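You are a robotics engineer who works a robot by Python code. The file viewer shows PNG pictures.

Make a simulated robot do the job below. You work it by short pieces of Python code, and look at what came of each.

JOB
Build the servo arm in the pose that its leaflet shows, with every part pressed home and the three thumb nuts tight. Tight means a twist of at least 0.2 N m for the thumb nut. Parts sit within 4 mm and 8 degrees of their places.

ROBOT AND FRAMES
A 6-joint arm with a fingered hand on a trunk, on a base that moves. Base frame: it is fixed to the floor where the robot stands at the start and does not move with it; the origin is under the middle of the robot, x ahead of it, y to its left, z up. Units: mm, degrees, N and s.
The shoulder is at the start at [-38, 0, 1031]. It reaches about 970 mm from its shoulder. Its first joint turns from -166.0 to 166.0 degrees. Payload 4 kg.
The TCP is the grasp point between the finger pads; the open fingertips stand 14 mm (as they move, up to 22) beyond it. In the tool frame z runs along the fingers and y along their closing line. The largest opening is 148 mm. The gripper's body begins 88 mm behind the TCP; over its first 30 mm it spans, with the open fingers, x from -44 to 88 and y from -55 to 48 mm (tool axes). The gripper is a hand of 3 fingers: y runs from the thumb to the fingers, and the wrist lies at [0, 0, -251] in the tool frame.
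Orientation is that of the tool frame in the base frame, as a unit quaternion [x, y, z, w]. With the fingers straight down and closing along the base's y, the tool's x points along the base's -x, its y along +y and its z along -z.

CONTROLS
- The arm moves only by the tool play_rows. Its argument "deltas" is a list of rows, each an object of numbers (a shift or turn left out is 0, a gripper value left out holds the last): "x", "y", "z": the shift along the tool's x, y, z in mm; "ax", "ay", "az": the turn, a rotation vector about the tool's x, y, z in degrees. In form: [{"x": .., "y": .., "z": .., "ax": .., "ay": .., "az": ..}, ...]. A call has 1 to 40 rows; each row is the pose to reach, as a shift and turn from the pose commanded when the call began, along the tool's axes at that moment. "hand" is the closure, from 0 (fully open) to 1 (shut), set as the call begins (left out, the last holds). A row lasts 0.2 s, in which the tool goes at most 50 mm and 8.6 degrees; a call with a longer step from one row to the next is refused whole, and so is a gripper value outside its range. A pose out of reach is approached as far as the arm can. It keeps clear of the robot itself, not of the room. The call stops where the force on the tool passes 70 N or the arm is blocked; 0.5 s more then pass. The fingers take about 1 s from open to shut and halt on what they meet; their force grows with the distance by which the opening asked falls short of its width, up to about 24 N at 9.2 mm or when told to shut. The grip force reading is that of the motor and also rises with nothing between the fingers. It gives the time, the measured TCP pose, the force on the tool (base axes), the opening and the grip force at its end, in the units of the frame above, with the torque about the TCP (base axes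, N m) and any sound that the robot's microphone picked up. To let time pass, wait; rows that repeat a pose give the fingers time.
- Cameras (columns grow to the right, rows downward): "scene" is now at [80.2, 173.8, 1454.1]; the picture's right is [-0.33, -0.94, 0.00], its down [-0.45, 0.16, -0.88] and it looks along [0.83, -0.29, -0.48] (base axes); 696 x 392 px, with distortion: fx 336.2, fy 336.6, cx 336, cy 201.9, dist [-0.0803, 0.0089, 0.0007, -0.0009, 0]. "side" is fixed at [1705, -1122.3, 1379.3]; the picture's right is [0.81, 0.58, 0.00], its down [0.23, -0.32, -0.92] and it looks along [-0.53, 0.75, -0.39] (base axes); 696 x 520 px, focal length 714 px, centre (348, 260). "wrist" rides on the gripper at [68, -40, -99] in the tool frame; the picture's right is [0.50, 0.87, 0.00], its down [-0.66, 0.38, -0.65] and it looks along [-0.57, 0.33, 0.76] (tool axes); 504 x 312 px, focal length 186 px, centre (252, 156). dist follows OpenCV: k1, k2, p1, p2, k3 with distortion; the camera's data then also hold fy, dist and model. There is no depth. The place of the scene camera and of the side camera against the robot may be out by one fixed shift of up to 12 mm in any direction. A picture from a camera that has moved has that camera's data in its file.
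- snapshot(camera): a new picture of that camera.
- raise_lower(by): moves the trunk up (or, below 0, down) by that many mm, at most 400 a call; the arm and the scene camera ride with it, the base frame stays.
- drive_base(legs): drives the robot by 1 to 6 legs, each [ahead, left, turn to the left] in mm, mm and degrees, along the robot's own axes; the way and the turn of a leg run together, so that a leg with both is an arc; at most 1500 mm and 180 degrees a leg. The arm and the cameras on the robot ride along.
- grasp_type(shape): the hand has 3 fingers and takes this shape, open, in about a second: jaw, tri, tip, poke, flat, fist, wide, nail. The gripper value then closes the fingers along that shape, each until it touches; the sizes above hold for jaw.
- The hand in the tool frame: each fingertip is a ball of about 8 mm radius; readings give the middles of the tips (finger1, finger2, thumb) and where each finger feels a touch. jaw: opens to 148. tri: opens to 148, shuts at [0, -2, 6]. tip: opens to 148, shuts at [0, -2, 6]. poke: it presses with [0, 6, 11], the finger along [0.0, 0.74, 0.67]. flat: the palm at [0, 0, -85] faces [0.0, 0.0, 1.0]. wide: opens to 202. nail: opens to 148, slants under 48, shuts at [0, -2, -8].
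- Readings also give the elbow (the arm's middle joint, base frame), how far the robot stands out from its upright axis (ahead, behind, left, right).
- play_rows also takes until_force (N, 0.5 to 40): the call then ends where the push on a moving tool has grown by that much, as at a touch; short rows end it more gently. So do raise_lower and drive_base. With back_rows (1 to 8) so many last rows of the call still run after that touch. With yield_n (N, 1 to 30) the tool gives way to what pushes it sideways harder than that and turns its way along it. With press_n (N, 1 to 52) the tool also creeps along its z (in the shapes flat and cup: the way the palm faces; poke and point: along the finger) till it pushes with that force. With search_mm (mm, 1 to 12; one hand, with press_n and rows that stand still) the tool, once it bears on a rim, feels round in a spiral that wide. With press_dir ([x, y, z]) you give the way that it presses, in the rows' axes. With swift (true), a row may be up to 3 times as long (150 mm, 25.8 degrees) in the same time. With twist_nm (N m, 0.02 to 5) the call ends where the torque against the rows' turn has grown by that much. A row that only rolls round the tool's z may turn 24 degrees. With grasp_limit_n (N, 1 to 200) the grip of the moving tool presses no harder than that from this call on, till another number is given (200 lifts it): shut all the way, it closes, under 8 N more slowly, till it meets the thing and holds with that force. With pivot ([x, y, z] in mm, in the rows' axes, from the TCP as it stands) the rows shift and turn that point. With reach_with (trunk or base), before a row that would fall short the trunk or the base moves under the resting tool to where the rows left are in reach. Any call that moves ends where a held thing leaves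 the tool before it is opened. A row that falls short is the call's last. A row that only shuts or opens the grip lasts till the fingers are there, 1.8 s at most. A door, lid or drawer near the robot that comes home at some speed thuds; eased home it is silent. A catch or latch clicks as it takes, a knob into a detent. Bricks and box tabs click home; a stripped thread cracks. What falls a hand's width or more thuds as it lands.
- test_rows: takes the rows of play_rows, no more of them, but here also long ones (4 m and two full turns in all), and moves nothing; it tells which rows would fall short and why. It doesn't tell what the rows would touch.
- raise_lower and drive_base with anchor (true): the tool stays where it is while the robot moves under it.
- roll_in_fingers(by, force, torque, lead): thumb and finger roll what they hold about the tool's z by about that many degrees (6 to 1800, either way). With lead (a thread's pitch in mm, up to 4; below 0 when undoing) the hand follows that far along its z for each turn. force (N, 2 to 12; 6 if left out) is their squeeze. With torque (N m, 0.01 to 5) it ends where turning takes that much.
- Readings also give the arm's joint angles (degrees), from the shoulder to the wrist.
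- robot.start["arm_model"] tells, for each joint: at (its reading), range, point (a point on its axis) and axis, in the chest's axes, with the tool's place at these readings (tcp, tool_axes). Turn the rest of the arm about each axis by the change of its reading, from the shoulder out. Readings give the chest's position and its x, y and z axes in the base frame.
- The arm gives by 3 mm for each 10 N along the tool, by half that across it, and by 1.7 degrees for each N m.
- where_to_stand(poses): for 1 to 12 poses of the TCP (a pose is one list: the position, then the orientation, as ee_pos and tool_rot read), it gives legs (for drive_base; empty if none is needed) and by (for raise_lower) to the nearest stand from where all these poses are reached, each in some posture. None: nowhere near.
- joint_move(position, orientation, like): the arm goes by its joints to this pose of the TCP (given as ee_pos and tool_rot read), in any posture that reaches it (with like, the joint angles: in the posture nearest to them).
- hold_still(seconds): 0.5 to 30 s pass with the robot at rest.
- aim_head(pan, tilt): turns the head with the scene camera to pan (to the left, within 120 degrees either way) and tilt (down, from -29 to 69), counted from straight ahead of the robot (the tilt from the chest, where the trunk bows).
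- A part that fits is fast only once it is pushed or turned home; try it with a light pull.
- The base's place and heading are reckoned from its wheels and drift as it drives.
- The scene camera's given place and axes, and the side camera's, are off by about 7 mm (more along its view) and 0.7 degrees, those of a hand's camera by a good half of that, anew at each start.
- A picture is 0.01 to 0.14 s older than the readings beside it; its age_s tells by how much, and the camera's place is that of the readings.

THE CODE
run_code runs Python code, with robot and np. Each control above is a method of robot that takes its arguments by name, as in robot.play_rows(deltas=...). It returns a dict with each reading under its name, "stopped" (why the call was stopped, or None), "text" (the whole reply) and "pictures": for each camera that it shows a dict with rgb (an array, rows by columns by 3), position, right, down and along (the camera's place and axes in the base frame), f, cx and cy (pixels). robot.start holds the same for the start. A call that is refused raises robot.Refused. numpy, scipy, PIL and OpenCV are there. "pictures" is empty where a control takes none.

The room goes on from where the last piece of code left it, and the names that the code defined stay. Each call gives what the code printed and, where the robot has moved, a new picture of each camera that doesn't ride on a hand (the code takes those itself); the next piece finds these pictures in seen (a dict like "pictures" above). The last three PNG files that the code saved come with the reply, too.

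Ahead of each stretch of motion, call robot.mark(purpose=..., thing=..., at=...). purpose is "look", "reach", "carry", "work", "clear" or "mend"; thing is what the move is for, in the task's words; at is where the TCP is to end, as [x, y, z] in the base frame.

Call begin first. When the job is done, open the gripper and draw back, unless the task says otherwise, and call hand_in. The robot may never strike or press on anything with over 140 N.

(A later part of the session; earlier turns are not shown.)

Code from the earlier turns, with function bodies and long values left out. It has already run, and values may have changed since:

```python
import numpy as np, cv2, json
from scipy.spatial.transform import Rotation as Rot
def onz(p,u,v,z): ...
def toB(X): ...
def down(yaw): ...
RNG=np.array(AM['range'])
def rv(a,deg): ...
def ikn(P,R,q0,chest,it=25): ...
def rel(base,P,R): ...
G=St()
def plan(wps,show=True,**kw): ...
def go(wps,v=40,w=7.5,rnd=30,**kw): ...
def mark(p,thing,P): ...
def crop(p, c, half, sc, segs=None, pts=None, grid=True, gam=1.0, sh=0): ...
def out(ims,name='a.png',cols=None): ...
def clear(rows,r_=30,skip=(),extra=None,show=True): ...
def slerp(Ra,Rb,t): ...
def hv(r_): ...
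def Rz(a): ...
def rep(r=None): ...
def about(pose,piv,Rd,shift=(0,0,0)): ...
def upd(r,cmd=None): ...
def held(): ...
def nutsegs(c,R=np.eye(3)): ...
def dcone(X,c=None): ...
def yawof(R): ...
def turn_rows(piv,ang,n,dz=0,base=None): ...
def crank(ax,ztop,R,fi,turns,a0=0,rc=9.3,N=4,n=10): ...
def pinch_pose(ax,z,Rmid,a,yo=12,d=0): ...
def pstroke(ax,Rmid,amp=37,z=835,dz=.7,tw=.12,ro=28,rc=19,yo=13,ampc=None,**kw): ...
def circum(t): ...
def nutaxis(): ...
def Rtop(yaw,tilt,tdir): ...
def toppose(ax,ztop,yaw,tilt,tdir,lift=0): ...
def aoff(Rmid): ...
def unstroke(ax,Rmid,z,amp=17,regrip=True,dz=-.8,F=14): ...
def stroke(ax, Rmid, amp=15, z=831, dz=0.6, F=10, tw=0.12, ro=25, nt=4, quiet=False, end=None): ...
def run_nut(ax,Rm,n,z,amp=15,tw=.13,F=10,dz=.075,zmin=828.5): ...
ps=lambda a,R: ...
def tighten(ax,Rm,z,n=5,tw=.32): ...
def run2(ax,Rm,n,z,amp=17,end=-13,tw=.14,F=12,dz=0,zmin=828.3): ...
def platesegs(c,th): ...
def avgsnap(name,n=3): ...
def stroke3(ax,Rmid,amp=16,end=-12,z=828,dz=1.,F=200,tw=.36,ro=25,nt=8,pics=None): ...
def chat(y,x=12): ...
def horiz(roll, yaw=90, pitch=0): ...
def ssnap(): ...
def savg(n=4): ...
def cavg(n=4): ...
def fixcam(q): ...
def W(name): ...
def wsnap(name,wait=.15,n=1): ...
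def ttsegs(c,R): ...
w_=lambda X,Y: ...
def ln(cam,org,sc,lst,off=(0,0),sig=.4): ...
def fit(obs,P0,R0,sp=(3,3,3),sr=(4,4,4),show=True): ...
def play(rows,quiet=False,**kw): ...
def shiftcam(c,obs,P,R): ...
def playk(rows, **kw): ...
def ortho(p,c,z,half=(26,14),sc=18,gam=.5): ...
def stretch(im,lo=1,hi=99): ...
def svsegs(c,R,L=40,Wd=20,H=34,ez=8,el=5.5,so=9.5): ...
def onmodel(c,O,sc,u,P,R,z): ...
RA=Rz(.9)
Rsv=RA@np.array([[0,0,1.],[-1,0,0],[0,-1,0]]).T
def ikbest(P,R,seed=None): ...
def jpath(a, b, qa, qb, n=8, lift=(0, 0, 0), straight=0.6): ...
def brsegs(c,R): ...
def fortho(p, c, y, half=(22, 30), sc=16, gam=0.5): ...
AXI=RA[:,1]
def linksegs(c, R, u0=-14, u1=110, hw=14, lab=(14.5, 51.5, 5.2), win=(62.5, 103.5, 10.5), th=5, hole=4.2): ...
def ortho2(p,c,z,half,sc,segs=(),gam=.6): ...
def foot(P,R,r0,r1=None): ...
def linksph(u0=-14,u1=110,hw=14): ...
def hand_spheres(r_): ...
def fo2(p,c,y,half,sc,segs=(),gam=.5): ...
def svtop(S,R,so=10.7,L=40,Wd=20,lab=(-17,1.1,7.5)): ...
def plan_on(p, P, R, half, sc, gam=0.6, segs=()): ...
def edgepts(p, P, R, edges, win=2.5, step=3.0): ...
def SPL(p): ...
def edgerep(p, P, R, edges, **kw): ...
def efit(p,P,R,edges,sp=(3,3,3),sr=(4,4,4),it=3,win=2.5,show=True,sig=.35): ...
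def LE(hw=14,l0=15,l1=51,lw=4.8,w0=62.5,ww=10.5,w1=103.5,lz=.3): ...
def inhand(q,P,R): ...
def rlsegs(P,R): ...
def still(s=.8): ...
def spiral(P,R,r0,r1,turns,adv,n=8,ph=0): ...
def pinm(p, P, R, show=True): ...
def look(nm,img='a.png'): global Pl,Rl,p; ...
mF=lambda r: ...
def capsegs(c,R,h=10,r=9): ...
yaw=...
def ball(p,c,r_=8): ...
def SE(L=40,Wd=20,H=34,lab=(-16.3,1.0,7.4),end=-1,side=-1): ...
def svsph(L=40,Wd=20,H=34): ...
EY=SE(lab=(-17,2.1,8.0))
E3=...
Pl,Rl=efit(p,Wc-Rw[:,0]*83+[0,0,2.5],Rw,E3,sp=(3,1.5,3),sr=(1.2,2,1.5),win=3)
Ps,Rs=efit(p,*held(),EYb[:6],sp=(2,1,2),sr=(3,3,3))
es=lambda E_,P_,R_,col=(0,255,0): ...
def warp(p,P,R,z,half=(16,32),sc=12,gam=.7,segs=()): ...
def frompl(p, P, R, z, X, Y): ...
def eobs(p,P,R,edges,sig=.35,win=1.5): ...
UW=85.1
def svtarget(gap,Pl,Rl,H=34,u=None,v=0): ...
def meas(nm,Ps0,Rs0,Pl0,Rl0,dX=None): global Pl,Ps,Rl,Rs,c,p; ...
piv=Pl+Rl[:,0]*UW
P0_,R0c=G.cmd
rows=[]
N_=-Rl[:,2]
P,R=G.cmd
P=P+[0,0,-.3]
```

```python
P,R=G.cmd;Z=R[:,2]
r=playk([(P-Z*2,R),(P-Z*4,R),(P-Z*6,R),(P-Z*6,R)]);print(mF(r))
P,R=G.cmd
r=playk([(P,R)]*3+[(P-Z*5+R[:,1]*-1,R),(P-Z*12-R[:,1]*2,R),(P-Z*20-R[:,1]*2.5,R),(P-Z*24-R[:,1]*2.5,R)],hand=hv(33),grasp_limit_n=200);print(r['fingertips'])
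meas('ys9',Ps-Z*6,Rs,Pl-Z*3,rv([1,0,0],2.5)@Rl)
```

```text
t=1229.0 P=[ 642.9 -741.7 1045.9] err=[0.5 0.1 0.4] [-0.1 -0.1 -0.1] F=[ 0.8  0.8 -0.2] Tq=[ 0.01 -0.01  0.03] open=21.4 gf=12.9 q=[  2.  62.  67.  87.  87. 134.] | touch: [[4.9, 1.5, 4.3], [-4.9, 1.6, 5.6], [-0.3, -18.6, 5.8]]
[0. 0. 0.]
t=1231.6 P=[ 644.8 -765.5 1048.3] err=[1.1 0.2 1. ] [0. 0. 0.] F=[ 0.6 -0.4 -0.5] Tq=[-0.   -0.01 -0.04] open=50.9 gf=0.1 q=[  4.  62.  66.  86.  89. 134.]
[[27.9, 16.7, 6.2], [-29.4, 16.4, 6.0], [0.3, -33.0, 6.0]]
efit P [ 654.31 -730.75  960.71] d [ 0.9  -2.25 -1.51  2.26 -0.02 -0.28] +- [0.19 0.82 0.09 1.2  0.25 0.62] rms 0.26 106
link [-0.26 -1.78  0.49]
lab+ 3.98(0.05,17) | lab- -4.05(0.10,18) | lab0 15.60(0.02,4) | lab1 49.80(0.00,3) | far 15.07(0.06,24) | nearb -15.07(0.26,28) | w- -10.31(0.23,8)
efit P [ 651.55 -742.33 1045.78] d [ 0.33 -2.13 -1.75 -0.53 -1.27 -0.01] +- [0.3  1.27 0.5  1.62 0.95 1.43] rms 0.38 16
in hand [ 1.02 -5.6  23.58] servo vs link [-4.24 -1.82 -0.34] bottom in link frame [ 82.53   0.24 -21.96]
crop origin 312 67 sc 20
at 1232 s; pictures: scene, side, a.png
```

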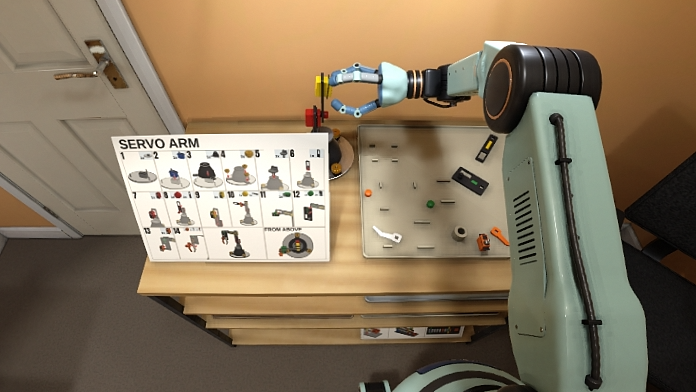

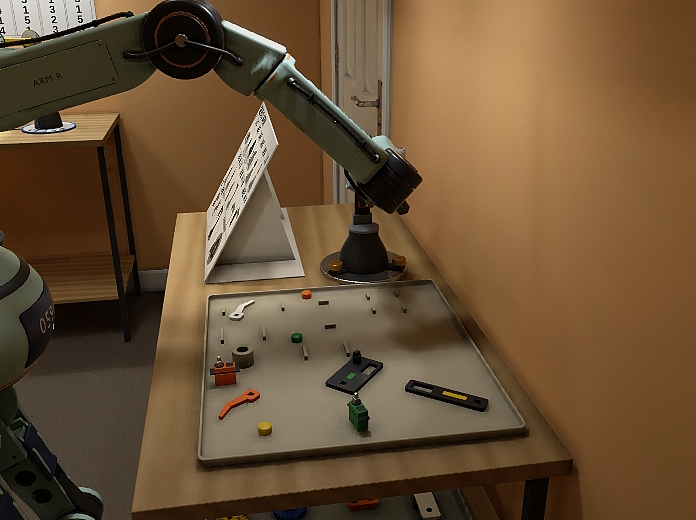

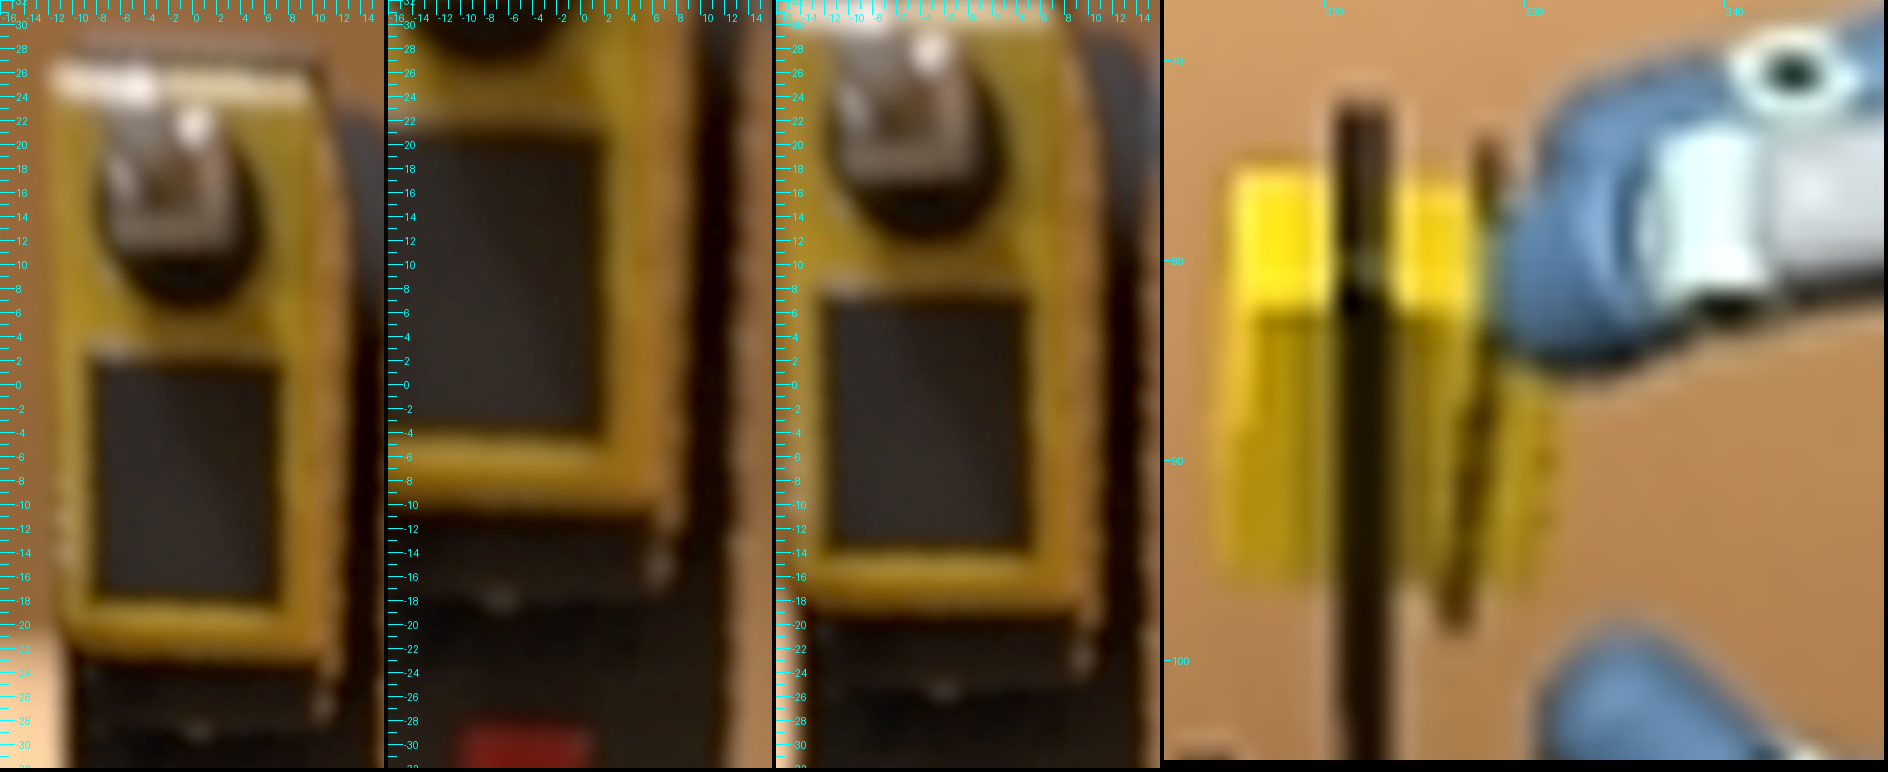

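```python
P,R=G.cmd;Z=R[:,2]
P1=P-Z*7-R[:,1]*1.2+R[:,0]*1.0
r=playk([(P-Z*4,R),(P1,R)],quiet=True)
r=playk([(P1,R)]*2,hand=hv(17.5));print(r['fingertips'])
p=wsnap('ys10',.1,6);c=cavg(6)
out([crop(p,(248,135),(50,50),7,gam=.7),crop(c,(330,86),(18,19),18)],'a.png')
```

```text
t=1233.9 P=[ 644.4 -771.9 1047.7] err=[-0.3  1.   0.8] [ 0.  -0.  -0.1] F=[-0.2  0.4  0. ] Tq=[-0.01 -0.01  0.02] open=18.0 gf=0.1 q=[  4.  63.  66.  86.  89. 135.] | mean force: [-0.07, 0.04, -0.04]
[[15.0, 9.1, 5.9], [-15.0, 9.3, 5.7], [0.0, -17.7, 5.7]]
crop origin 198 85 sc 7
crop origin 312 67 sc 18
at 1234 s; pictures: scene, side, a.png
```

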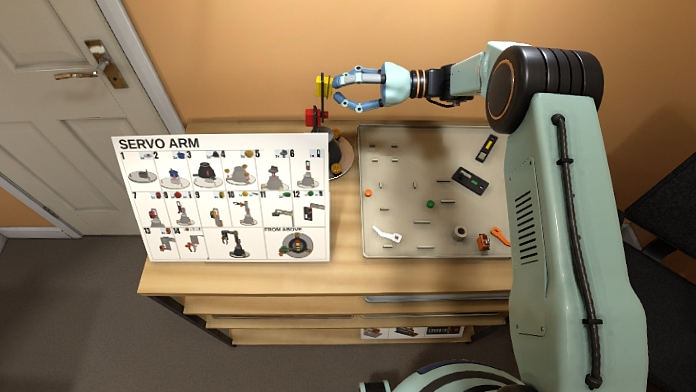

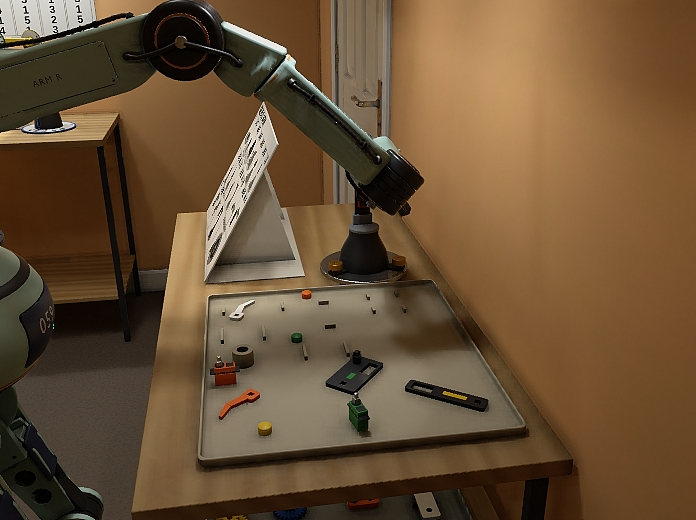

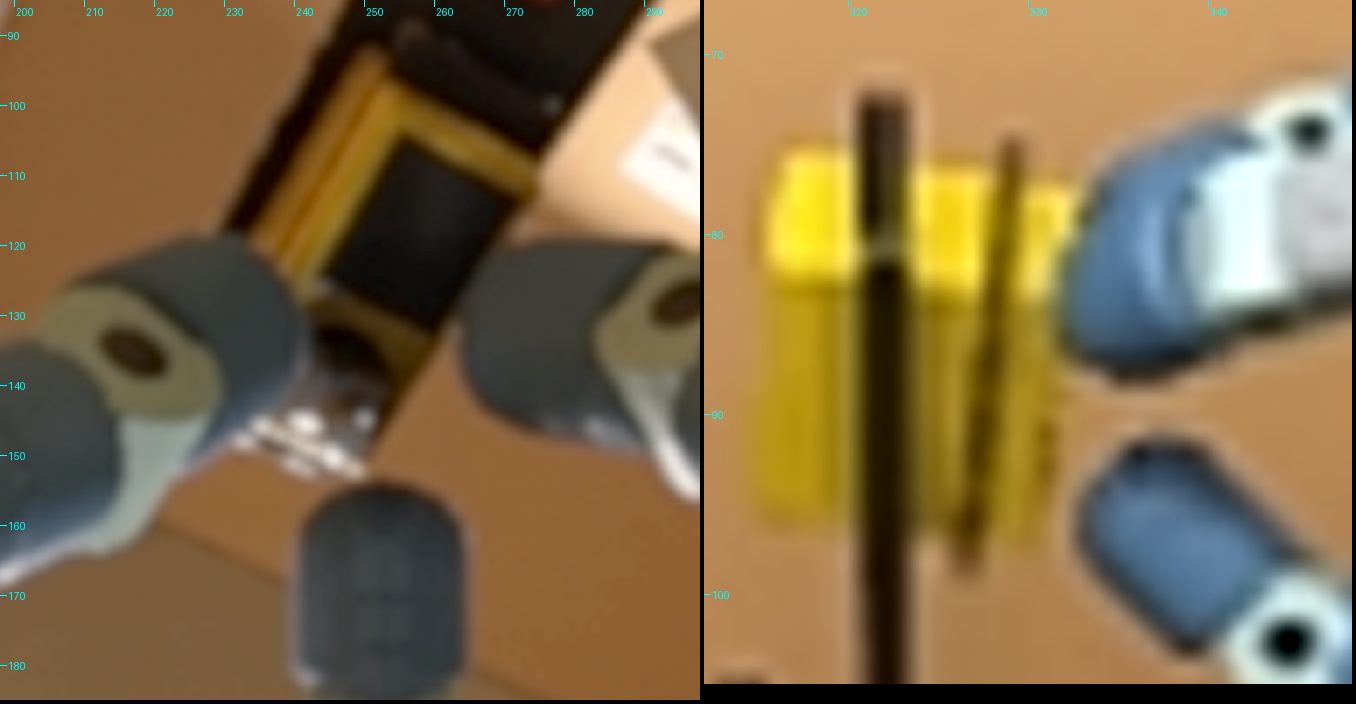

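```python
P,R=G.cmd;D_=AXI+np.array([0,0,.06]);D_/=np.linalg.norm(D_)
rows=[(P+D_*d,R) for d in list(np.arange(2.5,17.6,2.5))+list(np.arange(19,27.1,1))]
r=playk(rows,until_force=3.5)
r2=robot.hold_still(seconds=.8);print(mF(r2),[l for l in r2['text'].split('\n') if 'sound' in l or 'touch' in l])
p=wsnap('ys11',.1,6);c=cavg(6)
out([crop(p,(248,135),(50,50),7,gam=.7),crop(c,(322,95),(22,28),12)],'a.png')
```

```text
t=1237.5 P=[ 645.2 -746.8 1050.1] err=[ 0.9 -0.9  1.6] [-0.1 -0.1 -0.1] F=[ 0.2 -2.8  0.1] Tq=[-0.03  0.01  0.01] open=20.7 gf=0.0 q=[  2.  62.  67.  87.  87. 134.] | touch: [[16.6, 4.3, 14.3], -, -]
[-0.1  -2.94  0.01] ['touch: [[16.6, 4.5, 14.8], -, -]']
crop origin 198 85 sc 7
crop origin 300 67 sc 12
at 1238 s; pictures: scene, side, a.png
```

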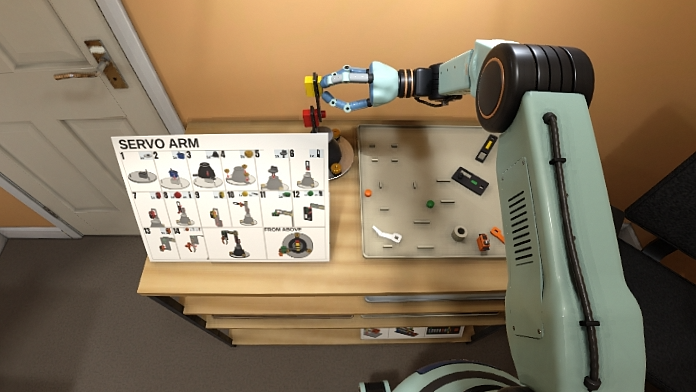

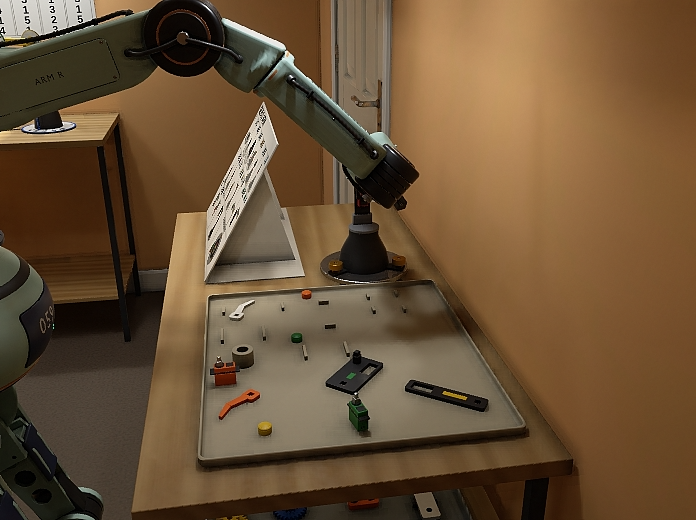

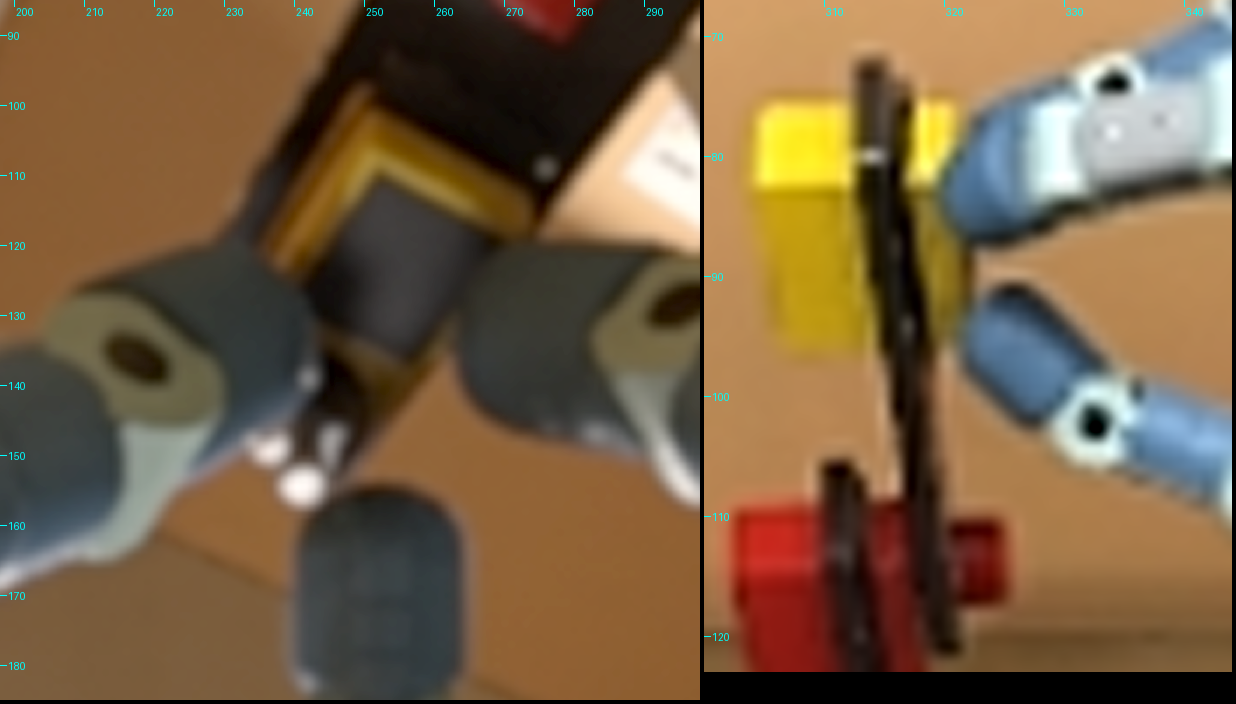

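```python
P,R=G.cmd;piv=P+R@[16.5,0,14]
rows=[about((P,R),piv,rv([1,0,0],-a),(0,-.1*a,0)) for a in (1.2,2.4,3.6,4.5,4.5,4.5)]
r=playk(rows)
r2=robot.hold_still(seconds=.8);print(mF(r2),[l for l in r2['text'].split('\n') if 'sound' in l or 'touch' in l])
def sh2(nm,c1=(248,135),c2=(322,95)):
    global p,c
    p=wsnap(nm,.1,6);c=cavg(6)
    out([crop(p,c1,(50,50),7,gam=.7),crop(c,c2,(22,28),12)],'a.png')
sh2('ys12')
```

```text
t=1239.6 P=[ 644.  -746.2 1050.2] err=[-0.3 -1.3  0.8] [ 0.1 -0.   0.1] F=[ 0.1 -2.9  1.2] Tq=[ 0.08 -0.    0.02] open=19.5 gf=0.0 q=[  2.  60.  67.  84.  84. 136.] | mean force: [2.9, -2.4, 1.45] | touch: [-, [-15.4, 3.0, 15.1], -] | heard: snap
[ 0.21 -3.85  2.29] ['touch: [-, [-16.2, 4.1, 15.6], -]']
crop origin 198 85 sc 7
crop origin 300 67 sc 12
at 1240 s; pictures: scene, side, a.png
```

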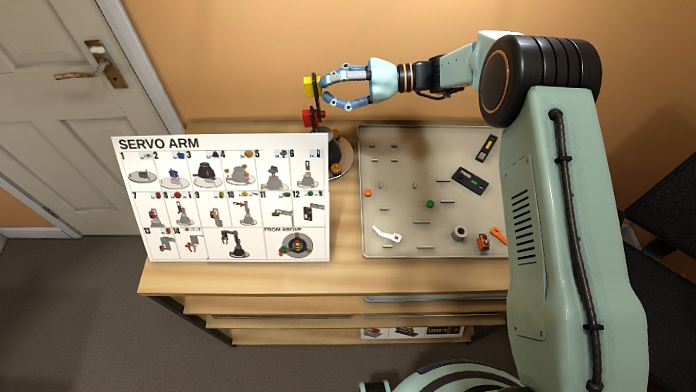

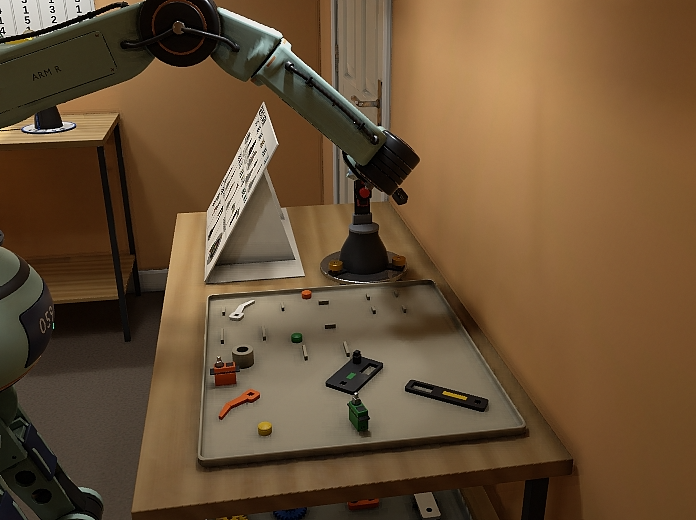

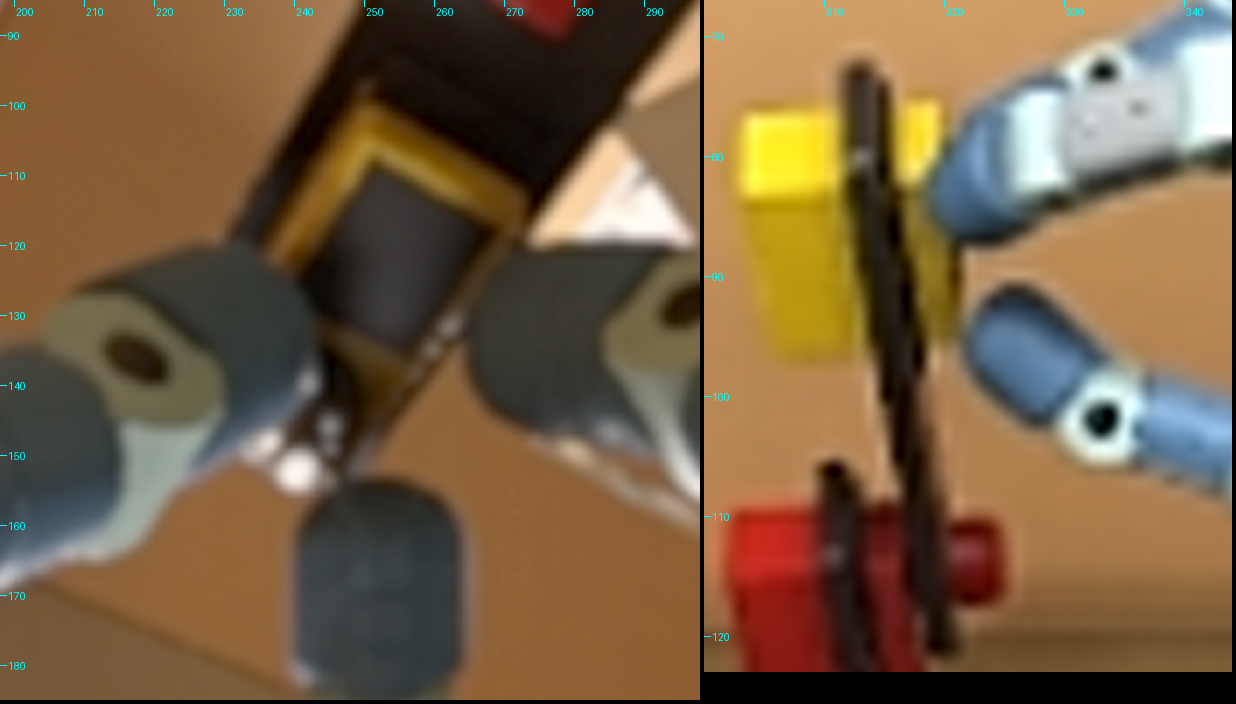

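```python
P,R=G.cmd;D_=AXI
mark('clear','yellow servo',P-D_*50)
rows=[(P-D_*d+[0,0,-.05*min(d,18)],slerp(R,RA@horiz(-90),min(1,d/50))) for d in (2,5,8,11,14,17,21,28,38,46,50)]
r=play(rows)
p=wsnap('ys13',.3,10);c=cavg(6)
Pl,Rl=efit(p,np.array([654.3,-730.5,960.5]),rv([1,0,0],0)@rv([0,1,0],-1.8)@Rz(.6)@Rsv,E3[:6],sp=(3,1.5,3),sr=(1.2,2,1.2),win=3)
print('link',np.degrees(Rot.from_matrix(Rl@Rsv.T).as_rotvec()).round(2))
Ps=Pl+Rl@[85,0,10.4];edgerep(p,Ps,Rl,EY[:4])
out([crop(p,Ps,(50,50),7,segs=svsegs(Ps,Rl,so=11),gam=.7),crop(c,(325,95),(22,28),12)],'a.png')
for uv in [(519,352),(567,237),(600,330),(640,385)]: print(uv,onz(c,*uv,30).round())
from scipy.spatial.transform import Rotation as Rot
Pk=np.array([702.3,-1224.1,805]);Rk=down(142.6)
pose=[float(x) for x in list(toB(Pk))+list(Rot.from_matrix(Rz(45.3)@Rk).as_quat())]
print(robot.where_to_stand(poses=[pose])['text'])
print(r['text'])
out([c['rgb'],savg(3)['rgb']],'b.png')
```

```text
t=1243.1 P=[ 646.3 -794.  1050.1] err=[1.3 0.9 1.6] [-0.1 -0.2 -0. ] F=[-0.1  0.1  0.3] Tq=[0.01 0.02 0.02] open=19.5 gf=0.0 q=[  6.  68.  58.  85.  96. 139.]
efit P [ 654.44 -730.99  960.59] d [ 0.14 -0.49  0.09  0.31  0.13 -0.58] +- [0.19 0.7  0.1  0.93 0.24 0.76] rms 0.18 88
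link [ 0.29 -1.67  0.01]
lab+ 9.11(1.00,6) | lab- -7.92(0.08,6) | lab0 -18.07(0.05,5) | lab1 0.79(0.11,5)
crop origin 199 57 sc 7
crop origin 303 67 sc 12
(519, 352) [  233. -1538.    30.]
(567, 237) [  769. -1955.    30.]
(600, 330) [  304. -1947.    30.]
(640, 385) [   68. -2045.    30.]
legs: None
by: None
time_s: 1243.1
ee_pos: [1019.0, -99.1, 1050.1]
tool_rot: [0.657, -0.263, -0.655, -0.265]
wrist_force: [-0.2, 0.0, 0.3]
torque: [-0.01, 0.02, 0.02]
opening: 19.5
grip_force: 0.0
shape: tip
fingertips: [[15.2, 8.0, 6.4], [-15.9, 8.8, 5.4], [0.4, -17.3, 5.4]]
joint angles: [6.3, 67.5, 0.0, 58.0, 85.3, 96.3, 139.3]
elbow: [971.8, -449.5, 1243.4]
joints allow a turn about the tool's z of: [30.0, -310.0]
trunk travel left (down, up): [-311.0, 6.0]
robot x, y, heading: [687.9, -673.1, 44.7]
stands out: [701.0, 260.0, 335.0, 260.0]
chest position: [661.8, -698.7, 1165.8]
chest axes: [[0.71, 0.6997, -0.0796], [-0.7019, 0.7122, 0.0], [0.0567, 0.0558, 0.9968]]
head pan, tilt: [-0.1, 58.0]
stops so far: 2
at 1243 s; pictures: scene, side, a.png, b.png
```

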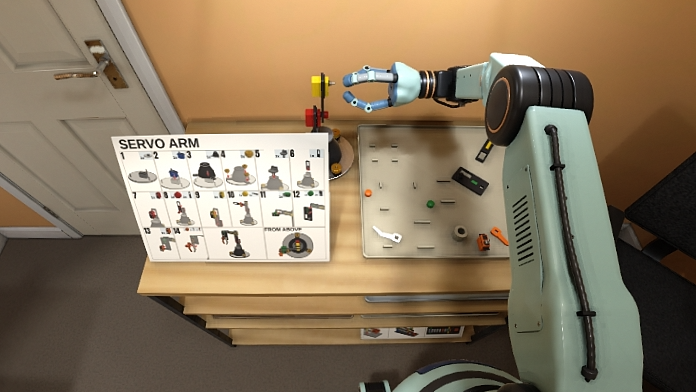

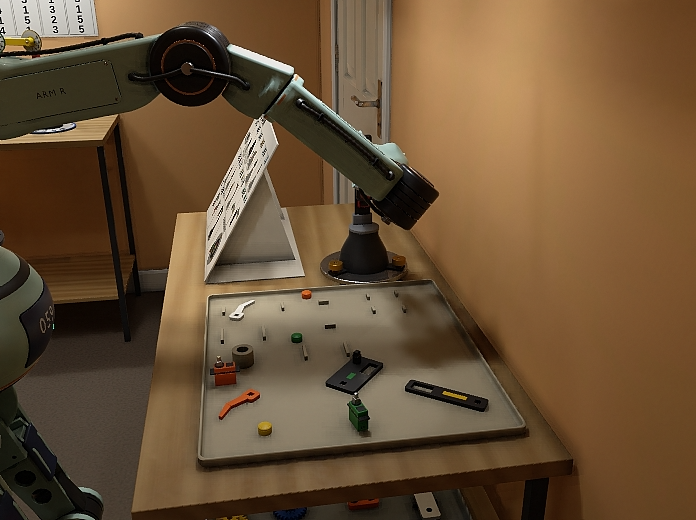

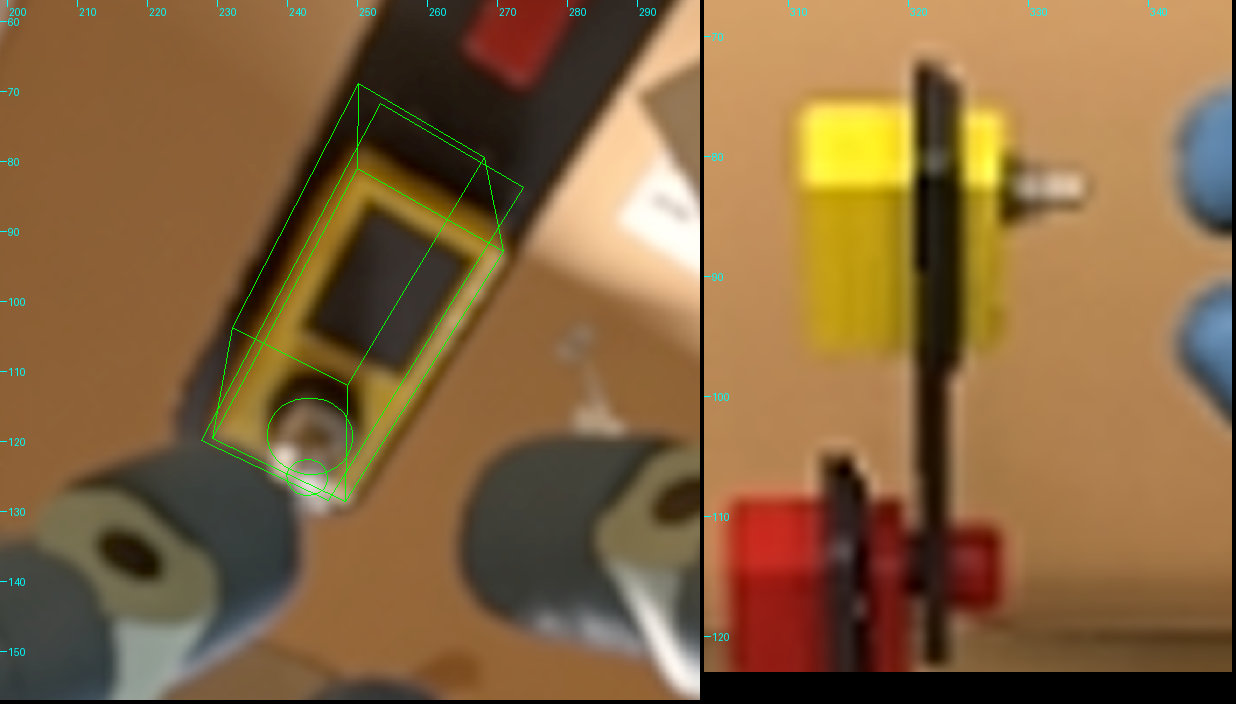

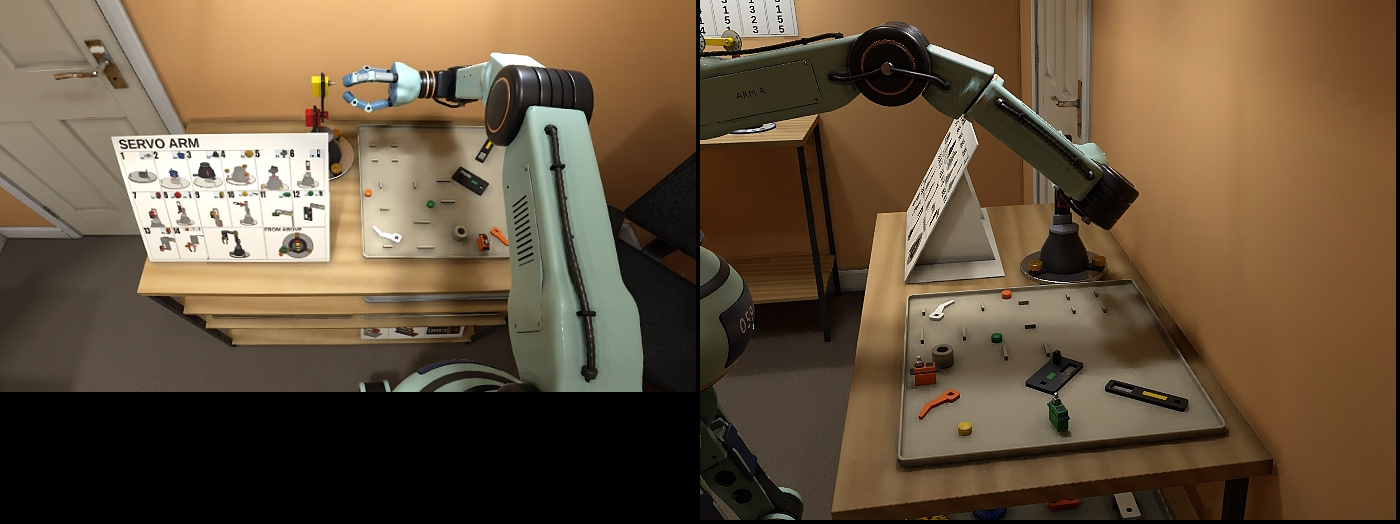

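```python
YS=Pl+Rl@[83.8+11,0,10.4];YR=Rl.copy();print('yellow shaft',YS.round(1))
p0=W('ys0')
Ry=Rz(142.6);Hy=np.array([705.7,-1226.8,809.8])
def YE(hw=12,l0=11,l1=46,lw=4.5,w0=62,w1=93,ww=7.5,u0=-12,u1=100):
    return [((l0+2,lw,.6),(l1-2,lw,.6),'lab+'),((l0+2,-lw,.6),(l1-2,-lw,.6),'lab-'),((l0,-2.5,.6),(l0,2.5,.6),'lab0'),((l1,-2.5,.6),(l1,2.5,.6),'lab1'),
            ((0,-hw,0),(90,-hw,0),'s-'),((0,hw,0),(90,hw,0),'s+'),((u0,-8,0),(u0,8,0),'end0'),((u1,-8,-5),(u1,8,-5),'end1b'),((w1,-5,0),(w1,5,0),'w1'),((w0,-5,-5),(w0,5,-5),'w0b'),((w0+3,ww,0),(w1-3,ww,0),'w+'),((w0+3,-ww,0),(w1-3,-ww,0),'w-')]
print('camera in link frame',(Ry.T@(p0['position']-Hy)).round())
edgerep(p0,Hy,Ry,YE(),win=3)
out([plan_on(p0,Hy+Ry[:,0]*44,Ry,(20,62),8,1.0)],'a.png')
ch0=G.ch
print(G.ch)
Rk=down(22.6);Pk=Hy+Ry[:,0]*2;Pk[2]=805
for sh_ in (130,165,200):
    try: print(sh_,ikbest(Pk+[1.7,sh_,0],Rk).round())
    except AssertionError as e: print(sh_,e)
out([ortho2(p0,(715,-1235),805,(75,75),5,foot(Pk,Rk,29,50),gam=.7)],'b.png')
```

```text
yellow shaft [ 651.8 -741.9 1055.3]
camera in link frame [174.  23. 187.]
lab+ 3.47(0.10,7) | lab- -4.50(0.21,7) | lab0 15.06(0.07,2) | lab1 49.03(0.01,2) | s- -12.98(0.14,23) | s+ 12.12(0.14,22) | end0 -12.94(0.14,5) | end1b 102.13(0.08,6) | w1 94.31(0.09,4) | w0b 64.56(0.05,4) | w+ 7.09(0.04,7) | w- -7.60(0.39,8)
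(array([[ 1.  ,  0.01,  0.08],
       [-0.01,  1.  , -0.  ],
       [-0.08,  0.  ,  1.  ]]), array([ -31.13, -961.87, 1165.8 ]))
130 no ik
165 [  7.  84.   0.  21.   1.  71. -31.]
200 [  4.  81.   0.  27.   0.  67. -28.]
at 1243 s; pictures: a.png, b.png
```

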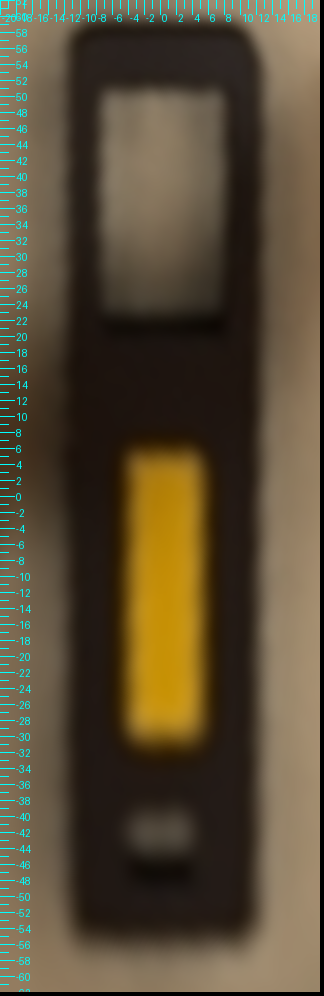

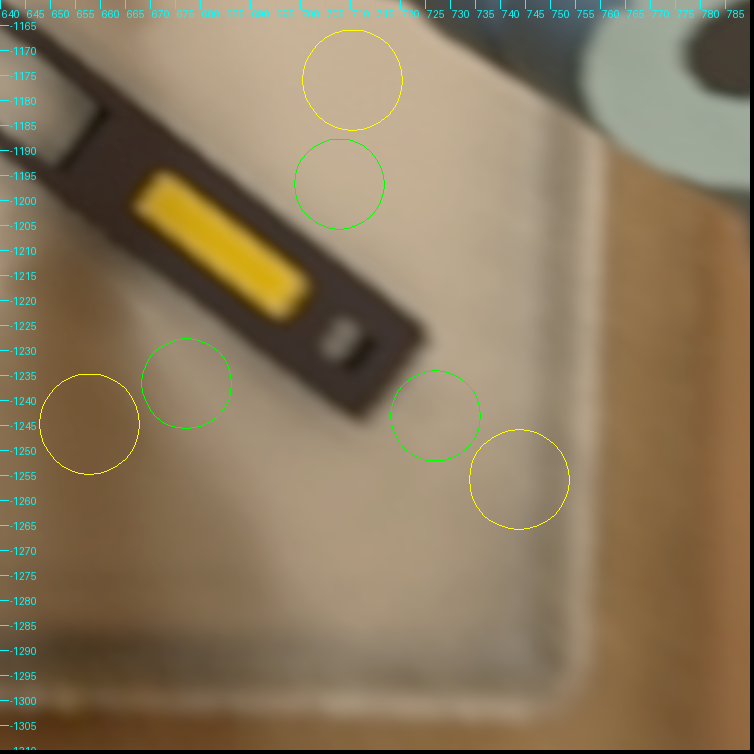

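```python
mark('reach','yellow link',Pk)
r=robot.drive_base(legs=[[0,-190,0]]);upd(r);rep();print(G.ch[1],[l for l in r['text'].split('\n') if l.startswith('robot x')])
a=G.cmd;b=(Pk+[0,0,52],Rk)
qa=G.q;qb=ikbest(*b)
wps=jpath(a,b,qa,qb,8,lift=(-15,0,0))
rows,e=plan(wps,False,v=45,w=8);clear(rows,18);print(len(rows),e)
s=savg(4);c=cavg(4)
out([crop(s,Hy+Ry[:,0]*44,(55,30),9,segs=linksegs(Hy,Ry,u0=-12.5,u1=102,hw=12,lab=(15,49,4),win=(64.5,94.5,7.5)),gam=.7)],'a.png')
```

```text
t=1245.7 P=[ 642.3 -985.3 1048.3] err=[0. 0. 0.] [0. 0. 0.] F=[-0.2 -0.1 -0.6] Tq=[-0.01 -0.01 -0.03] open=19.5 gf=0.1 q=[  6.  68.  58.  85.  96. 139.]
[  -35.88 -1152.84  1165.7 ] ['robot x, y, heading: [822.9, -804.2, 44.3]']
n 28 maxerr 0.02 qmin [  5.  68.  27.   0.  70. -29.] qmax [  8.  76.  57.  83.  96. 136.] end [  5.  76.  29.   0.  70. -29.] maxstep [0. 1. 3. 4. 3. 7.]
{'wall': (47.4, 8, 37), 'table': (41.0, 27, 9), 'ysv': (41.3, 24, 28)}
28 0.02371115028148736
crop origin 388 364 sc 9
at 1246 s; pictures: scene, side, a.png
```

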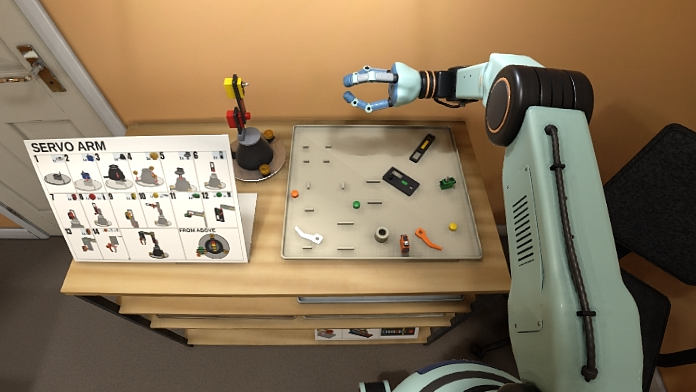

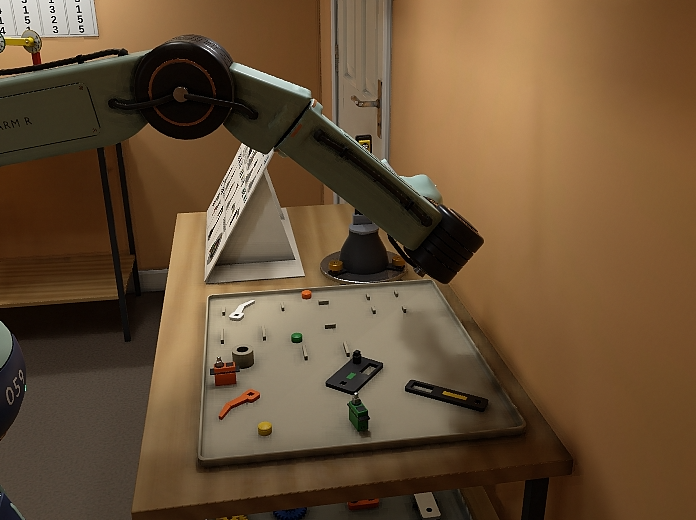

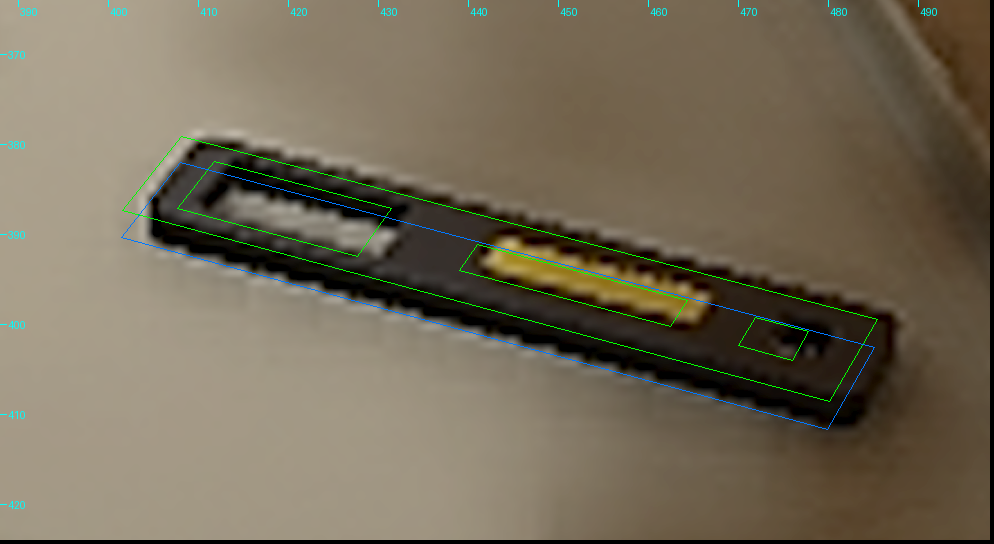

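```python
r=go(wps,v=45,w=8)
cmd=G.cmd;r=robot.grasp_type(shape='nail');G.shape='nail';upd(r);rep()
p=wsnap('yl0',.1,8)
EYL=YE(hw=12.3,l0=15.3,l1=49.3,lw=4,w0=64.8,w1=94.6,ww=7.4,u0=-12.7,u1=102.3)
Hy2,Ry2=efit(p,Hy,Ry,EYL,sp=(5,5,.02),sr=(.05,.05,3),win=6,it=4);edgerep(p,Hy2,Ry2,EYL);print(np.degrees(np.arctan2(Ry2[1,0],Ry2[0,0])))
out([plan_on(p,Hy2+Ry2[:,0]*44,Ry2,(20,62),8,.8),crop(p,(252,156),(250,155),2,gam=.7)],'a.png')
```

```text
t=1251.7 P=[  706.9 -1225.9   858.9] err=[ 2.8 -0.3  1.9] [-0.2  0.   0.2] F=[-0.1  0.3  0.7] Tq=[ 0.01 -0.01  0.  ] open=19.5 gf=0.0 q=[  5.  76.  28.   0.  71. -29.]
t=1252.6 P=[  707.  -1225.8   858.9] err=[0. 0. 0.] [0. 0. 0.] F=[ 0.5  0.8 -0.1] Tq=[ 0.01 -0.06  0.  ] open=140.0 gf=0.0 q=[  5.  76.  28.   0.  71. -29.]
efit P [  707.12 -1228.8    809.8 ] d [ 1.42 -2.    0.    0.01  0.02 -0.23] +- [0.09 0.08 0.02 0.05 0.05 0.06] rms 0.2 132
lab+ 3.92(0.09,13) | lab- -4.00(0.10,13) | s- -12.38(0.11,41) | s+ 12.43(0.11,41) | w0b 64.80(0.10,5) | w+ 7.40(0.06,9) | w- -7.40(0.10,9)
142.37343303429097
crop origin 2 1 sc 2
at 1253 s; pictures: scene, side, a.png
```

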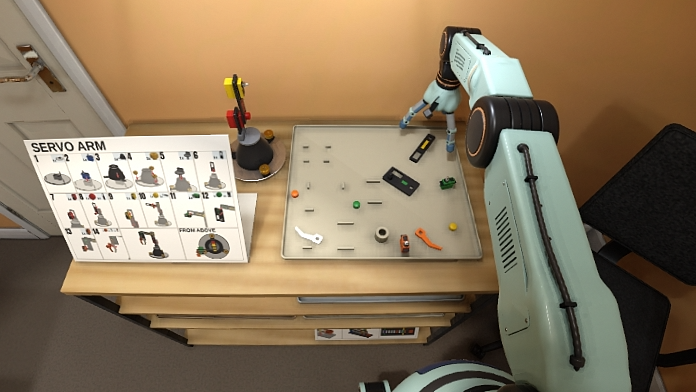

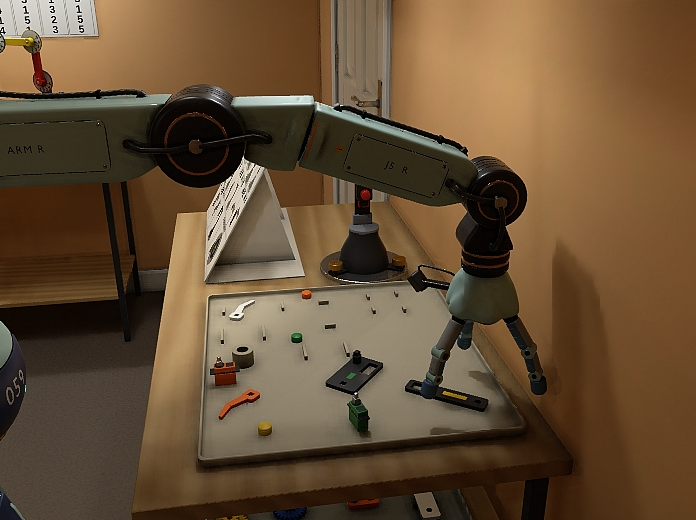

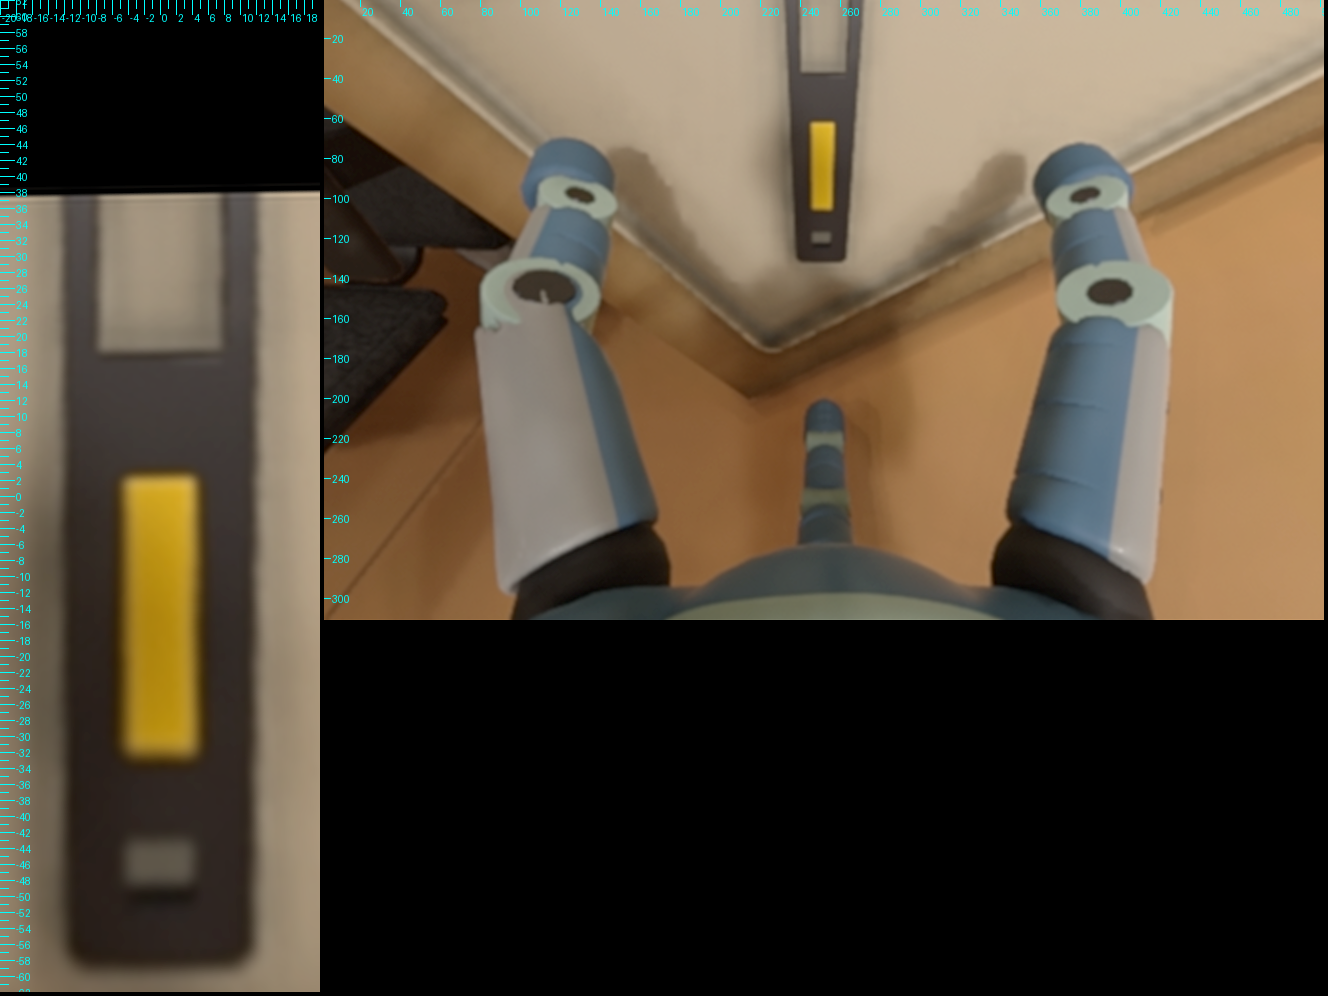

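```python
E_=EYL[:7]+EYL[10:]
Hy2,Ry2=efit(p,Hy2-Ry2[:,0]*3.3,Ry2,E_,sp=(5,5,.02),sr=(.05,.05,3),win=2);edgerep(p,Hy2,Ry2,EYL+[((4.2,-2,0),(4.2,2,0),'h1'),((-4.2,-2,-5),(-4.2,2,-5),'h0b'),((0,4.2,0),(3,4.2,0),'h+'),((0,-4.2,0),(3,-4.2,0),'h-')])
yaw=np.degrees(np.arctan2(Ry2[1,0],Ry2[0,0]));Rk=down(yaw-120);Pk=Hy2+Ry2[:,0]*1.7;Pk[2]=805;print(Pk,yaw,ikbest(Pk,Rk).round())
out([plan_on(p,Hy2,Ry2,(20,20),14,.8),ortho2(p,(715,-1235),805,(60,60),5,foot(Pk,Rk,26,47),gam=.7)],'a.png')
```

```text
efit P [  709.48 -1230.62   809.81] d [-0.26  0.2   0.    0.01  0.02  0.  ] +- [0.09 0.08 0.02 0.05 0.05 0.06] rms 0.19 142
lab+ 3.92(0.09,13) | lab- -4.07(0.11,13) | lab0 15.53(0.05,2) | lab1 49.23(0.03,3) | s- -12.38(0.12,42) | s+ 12.45(0.11,41) | end0 -12.76(0.10,6) | w0b 64.62(0.06,5) | w+ 7.40(0.07,11) | w- -7.40(0.09,11) | h1 3.44(0.05,2) | h0b -3.88(0.00,2) | h+ 3.93(0.00,2) | h- -3.79(0.05,2)
Traceback (most recent call last):
  File "code273", line 3, in <module>
    yaw=np.degrees(np.arctan2(Ry2[1,0],Ry2[0,0]));Rk=down(yaw-120);Pk=Hy2+Ry2[:,0]*1.7;Pk[2]=805;print(Pk,yaw,ikbest(Pk,Rk).round())
                                                                                                              ~~~~~~^^^^^^^
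  File "code168", line 9, in ikbest
    assert best is not None,'no ik';return best
           ^^^^^^^^^^^^^^^^
AssertionError: no ik
at 1253 s; pictures: none, as the robot has not moved
```

```python
print(Pk,G.P,G.cmd[0])
for z in (830,815,805,802):
    q,e=ikn(np.r_[Pk[:2],z],Rk,G.q.copy(),G.ch,200);print(z,q.round(1),round(e,2))
ds=[rel(G.cmd,np.r_[Pk[:2],z],Rk) for z in (845,830,815,808,805,802)]
print(robot.test_rows(deltas=ds)['text'])
print(RNG)
out([plan_on(p,Hy2,Ry2,(20,20),14,.8),ortho2(p,(715,-1235),805,(60,60),5,foot(Pk,Rk,26,47),gam=.7)],'a.png')
```

```text
[  708.13 -1229.58   805.  ] [  706.99 -1225.81   858.9 ] [  706.99 -1225.81   858.9 ]
830 [  5.2  83.    0.   18.8   0.4  73.6 -28.5] 0.01
815 [  5.2  85.1   0.   16.9   0.4  73.4 -28.5] 0.61
805 [  5.2  93.7   0.    2.    0.4  81.2 -28.5] 2.18
802 [  5.2  88.8   0.   11.2   0.4  75.4 -28.5] 4.5
every row is in reach
fingertips at the last pose, as now bent (base frame): [[1322.0, -298.0, 795.0], [1451.0, -351.0, 795.0], [1339.0, -439.0, 795.0]]
[[-164.  164.]
 [ -84.  118.]
 [   0.    0.]
 [   2.  147.]
 [-164.  164.]
 [-115.  115.]
 [-172.  172.]]
at 1253 s; pictures: scene, side, a.png
```

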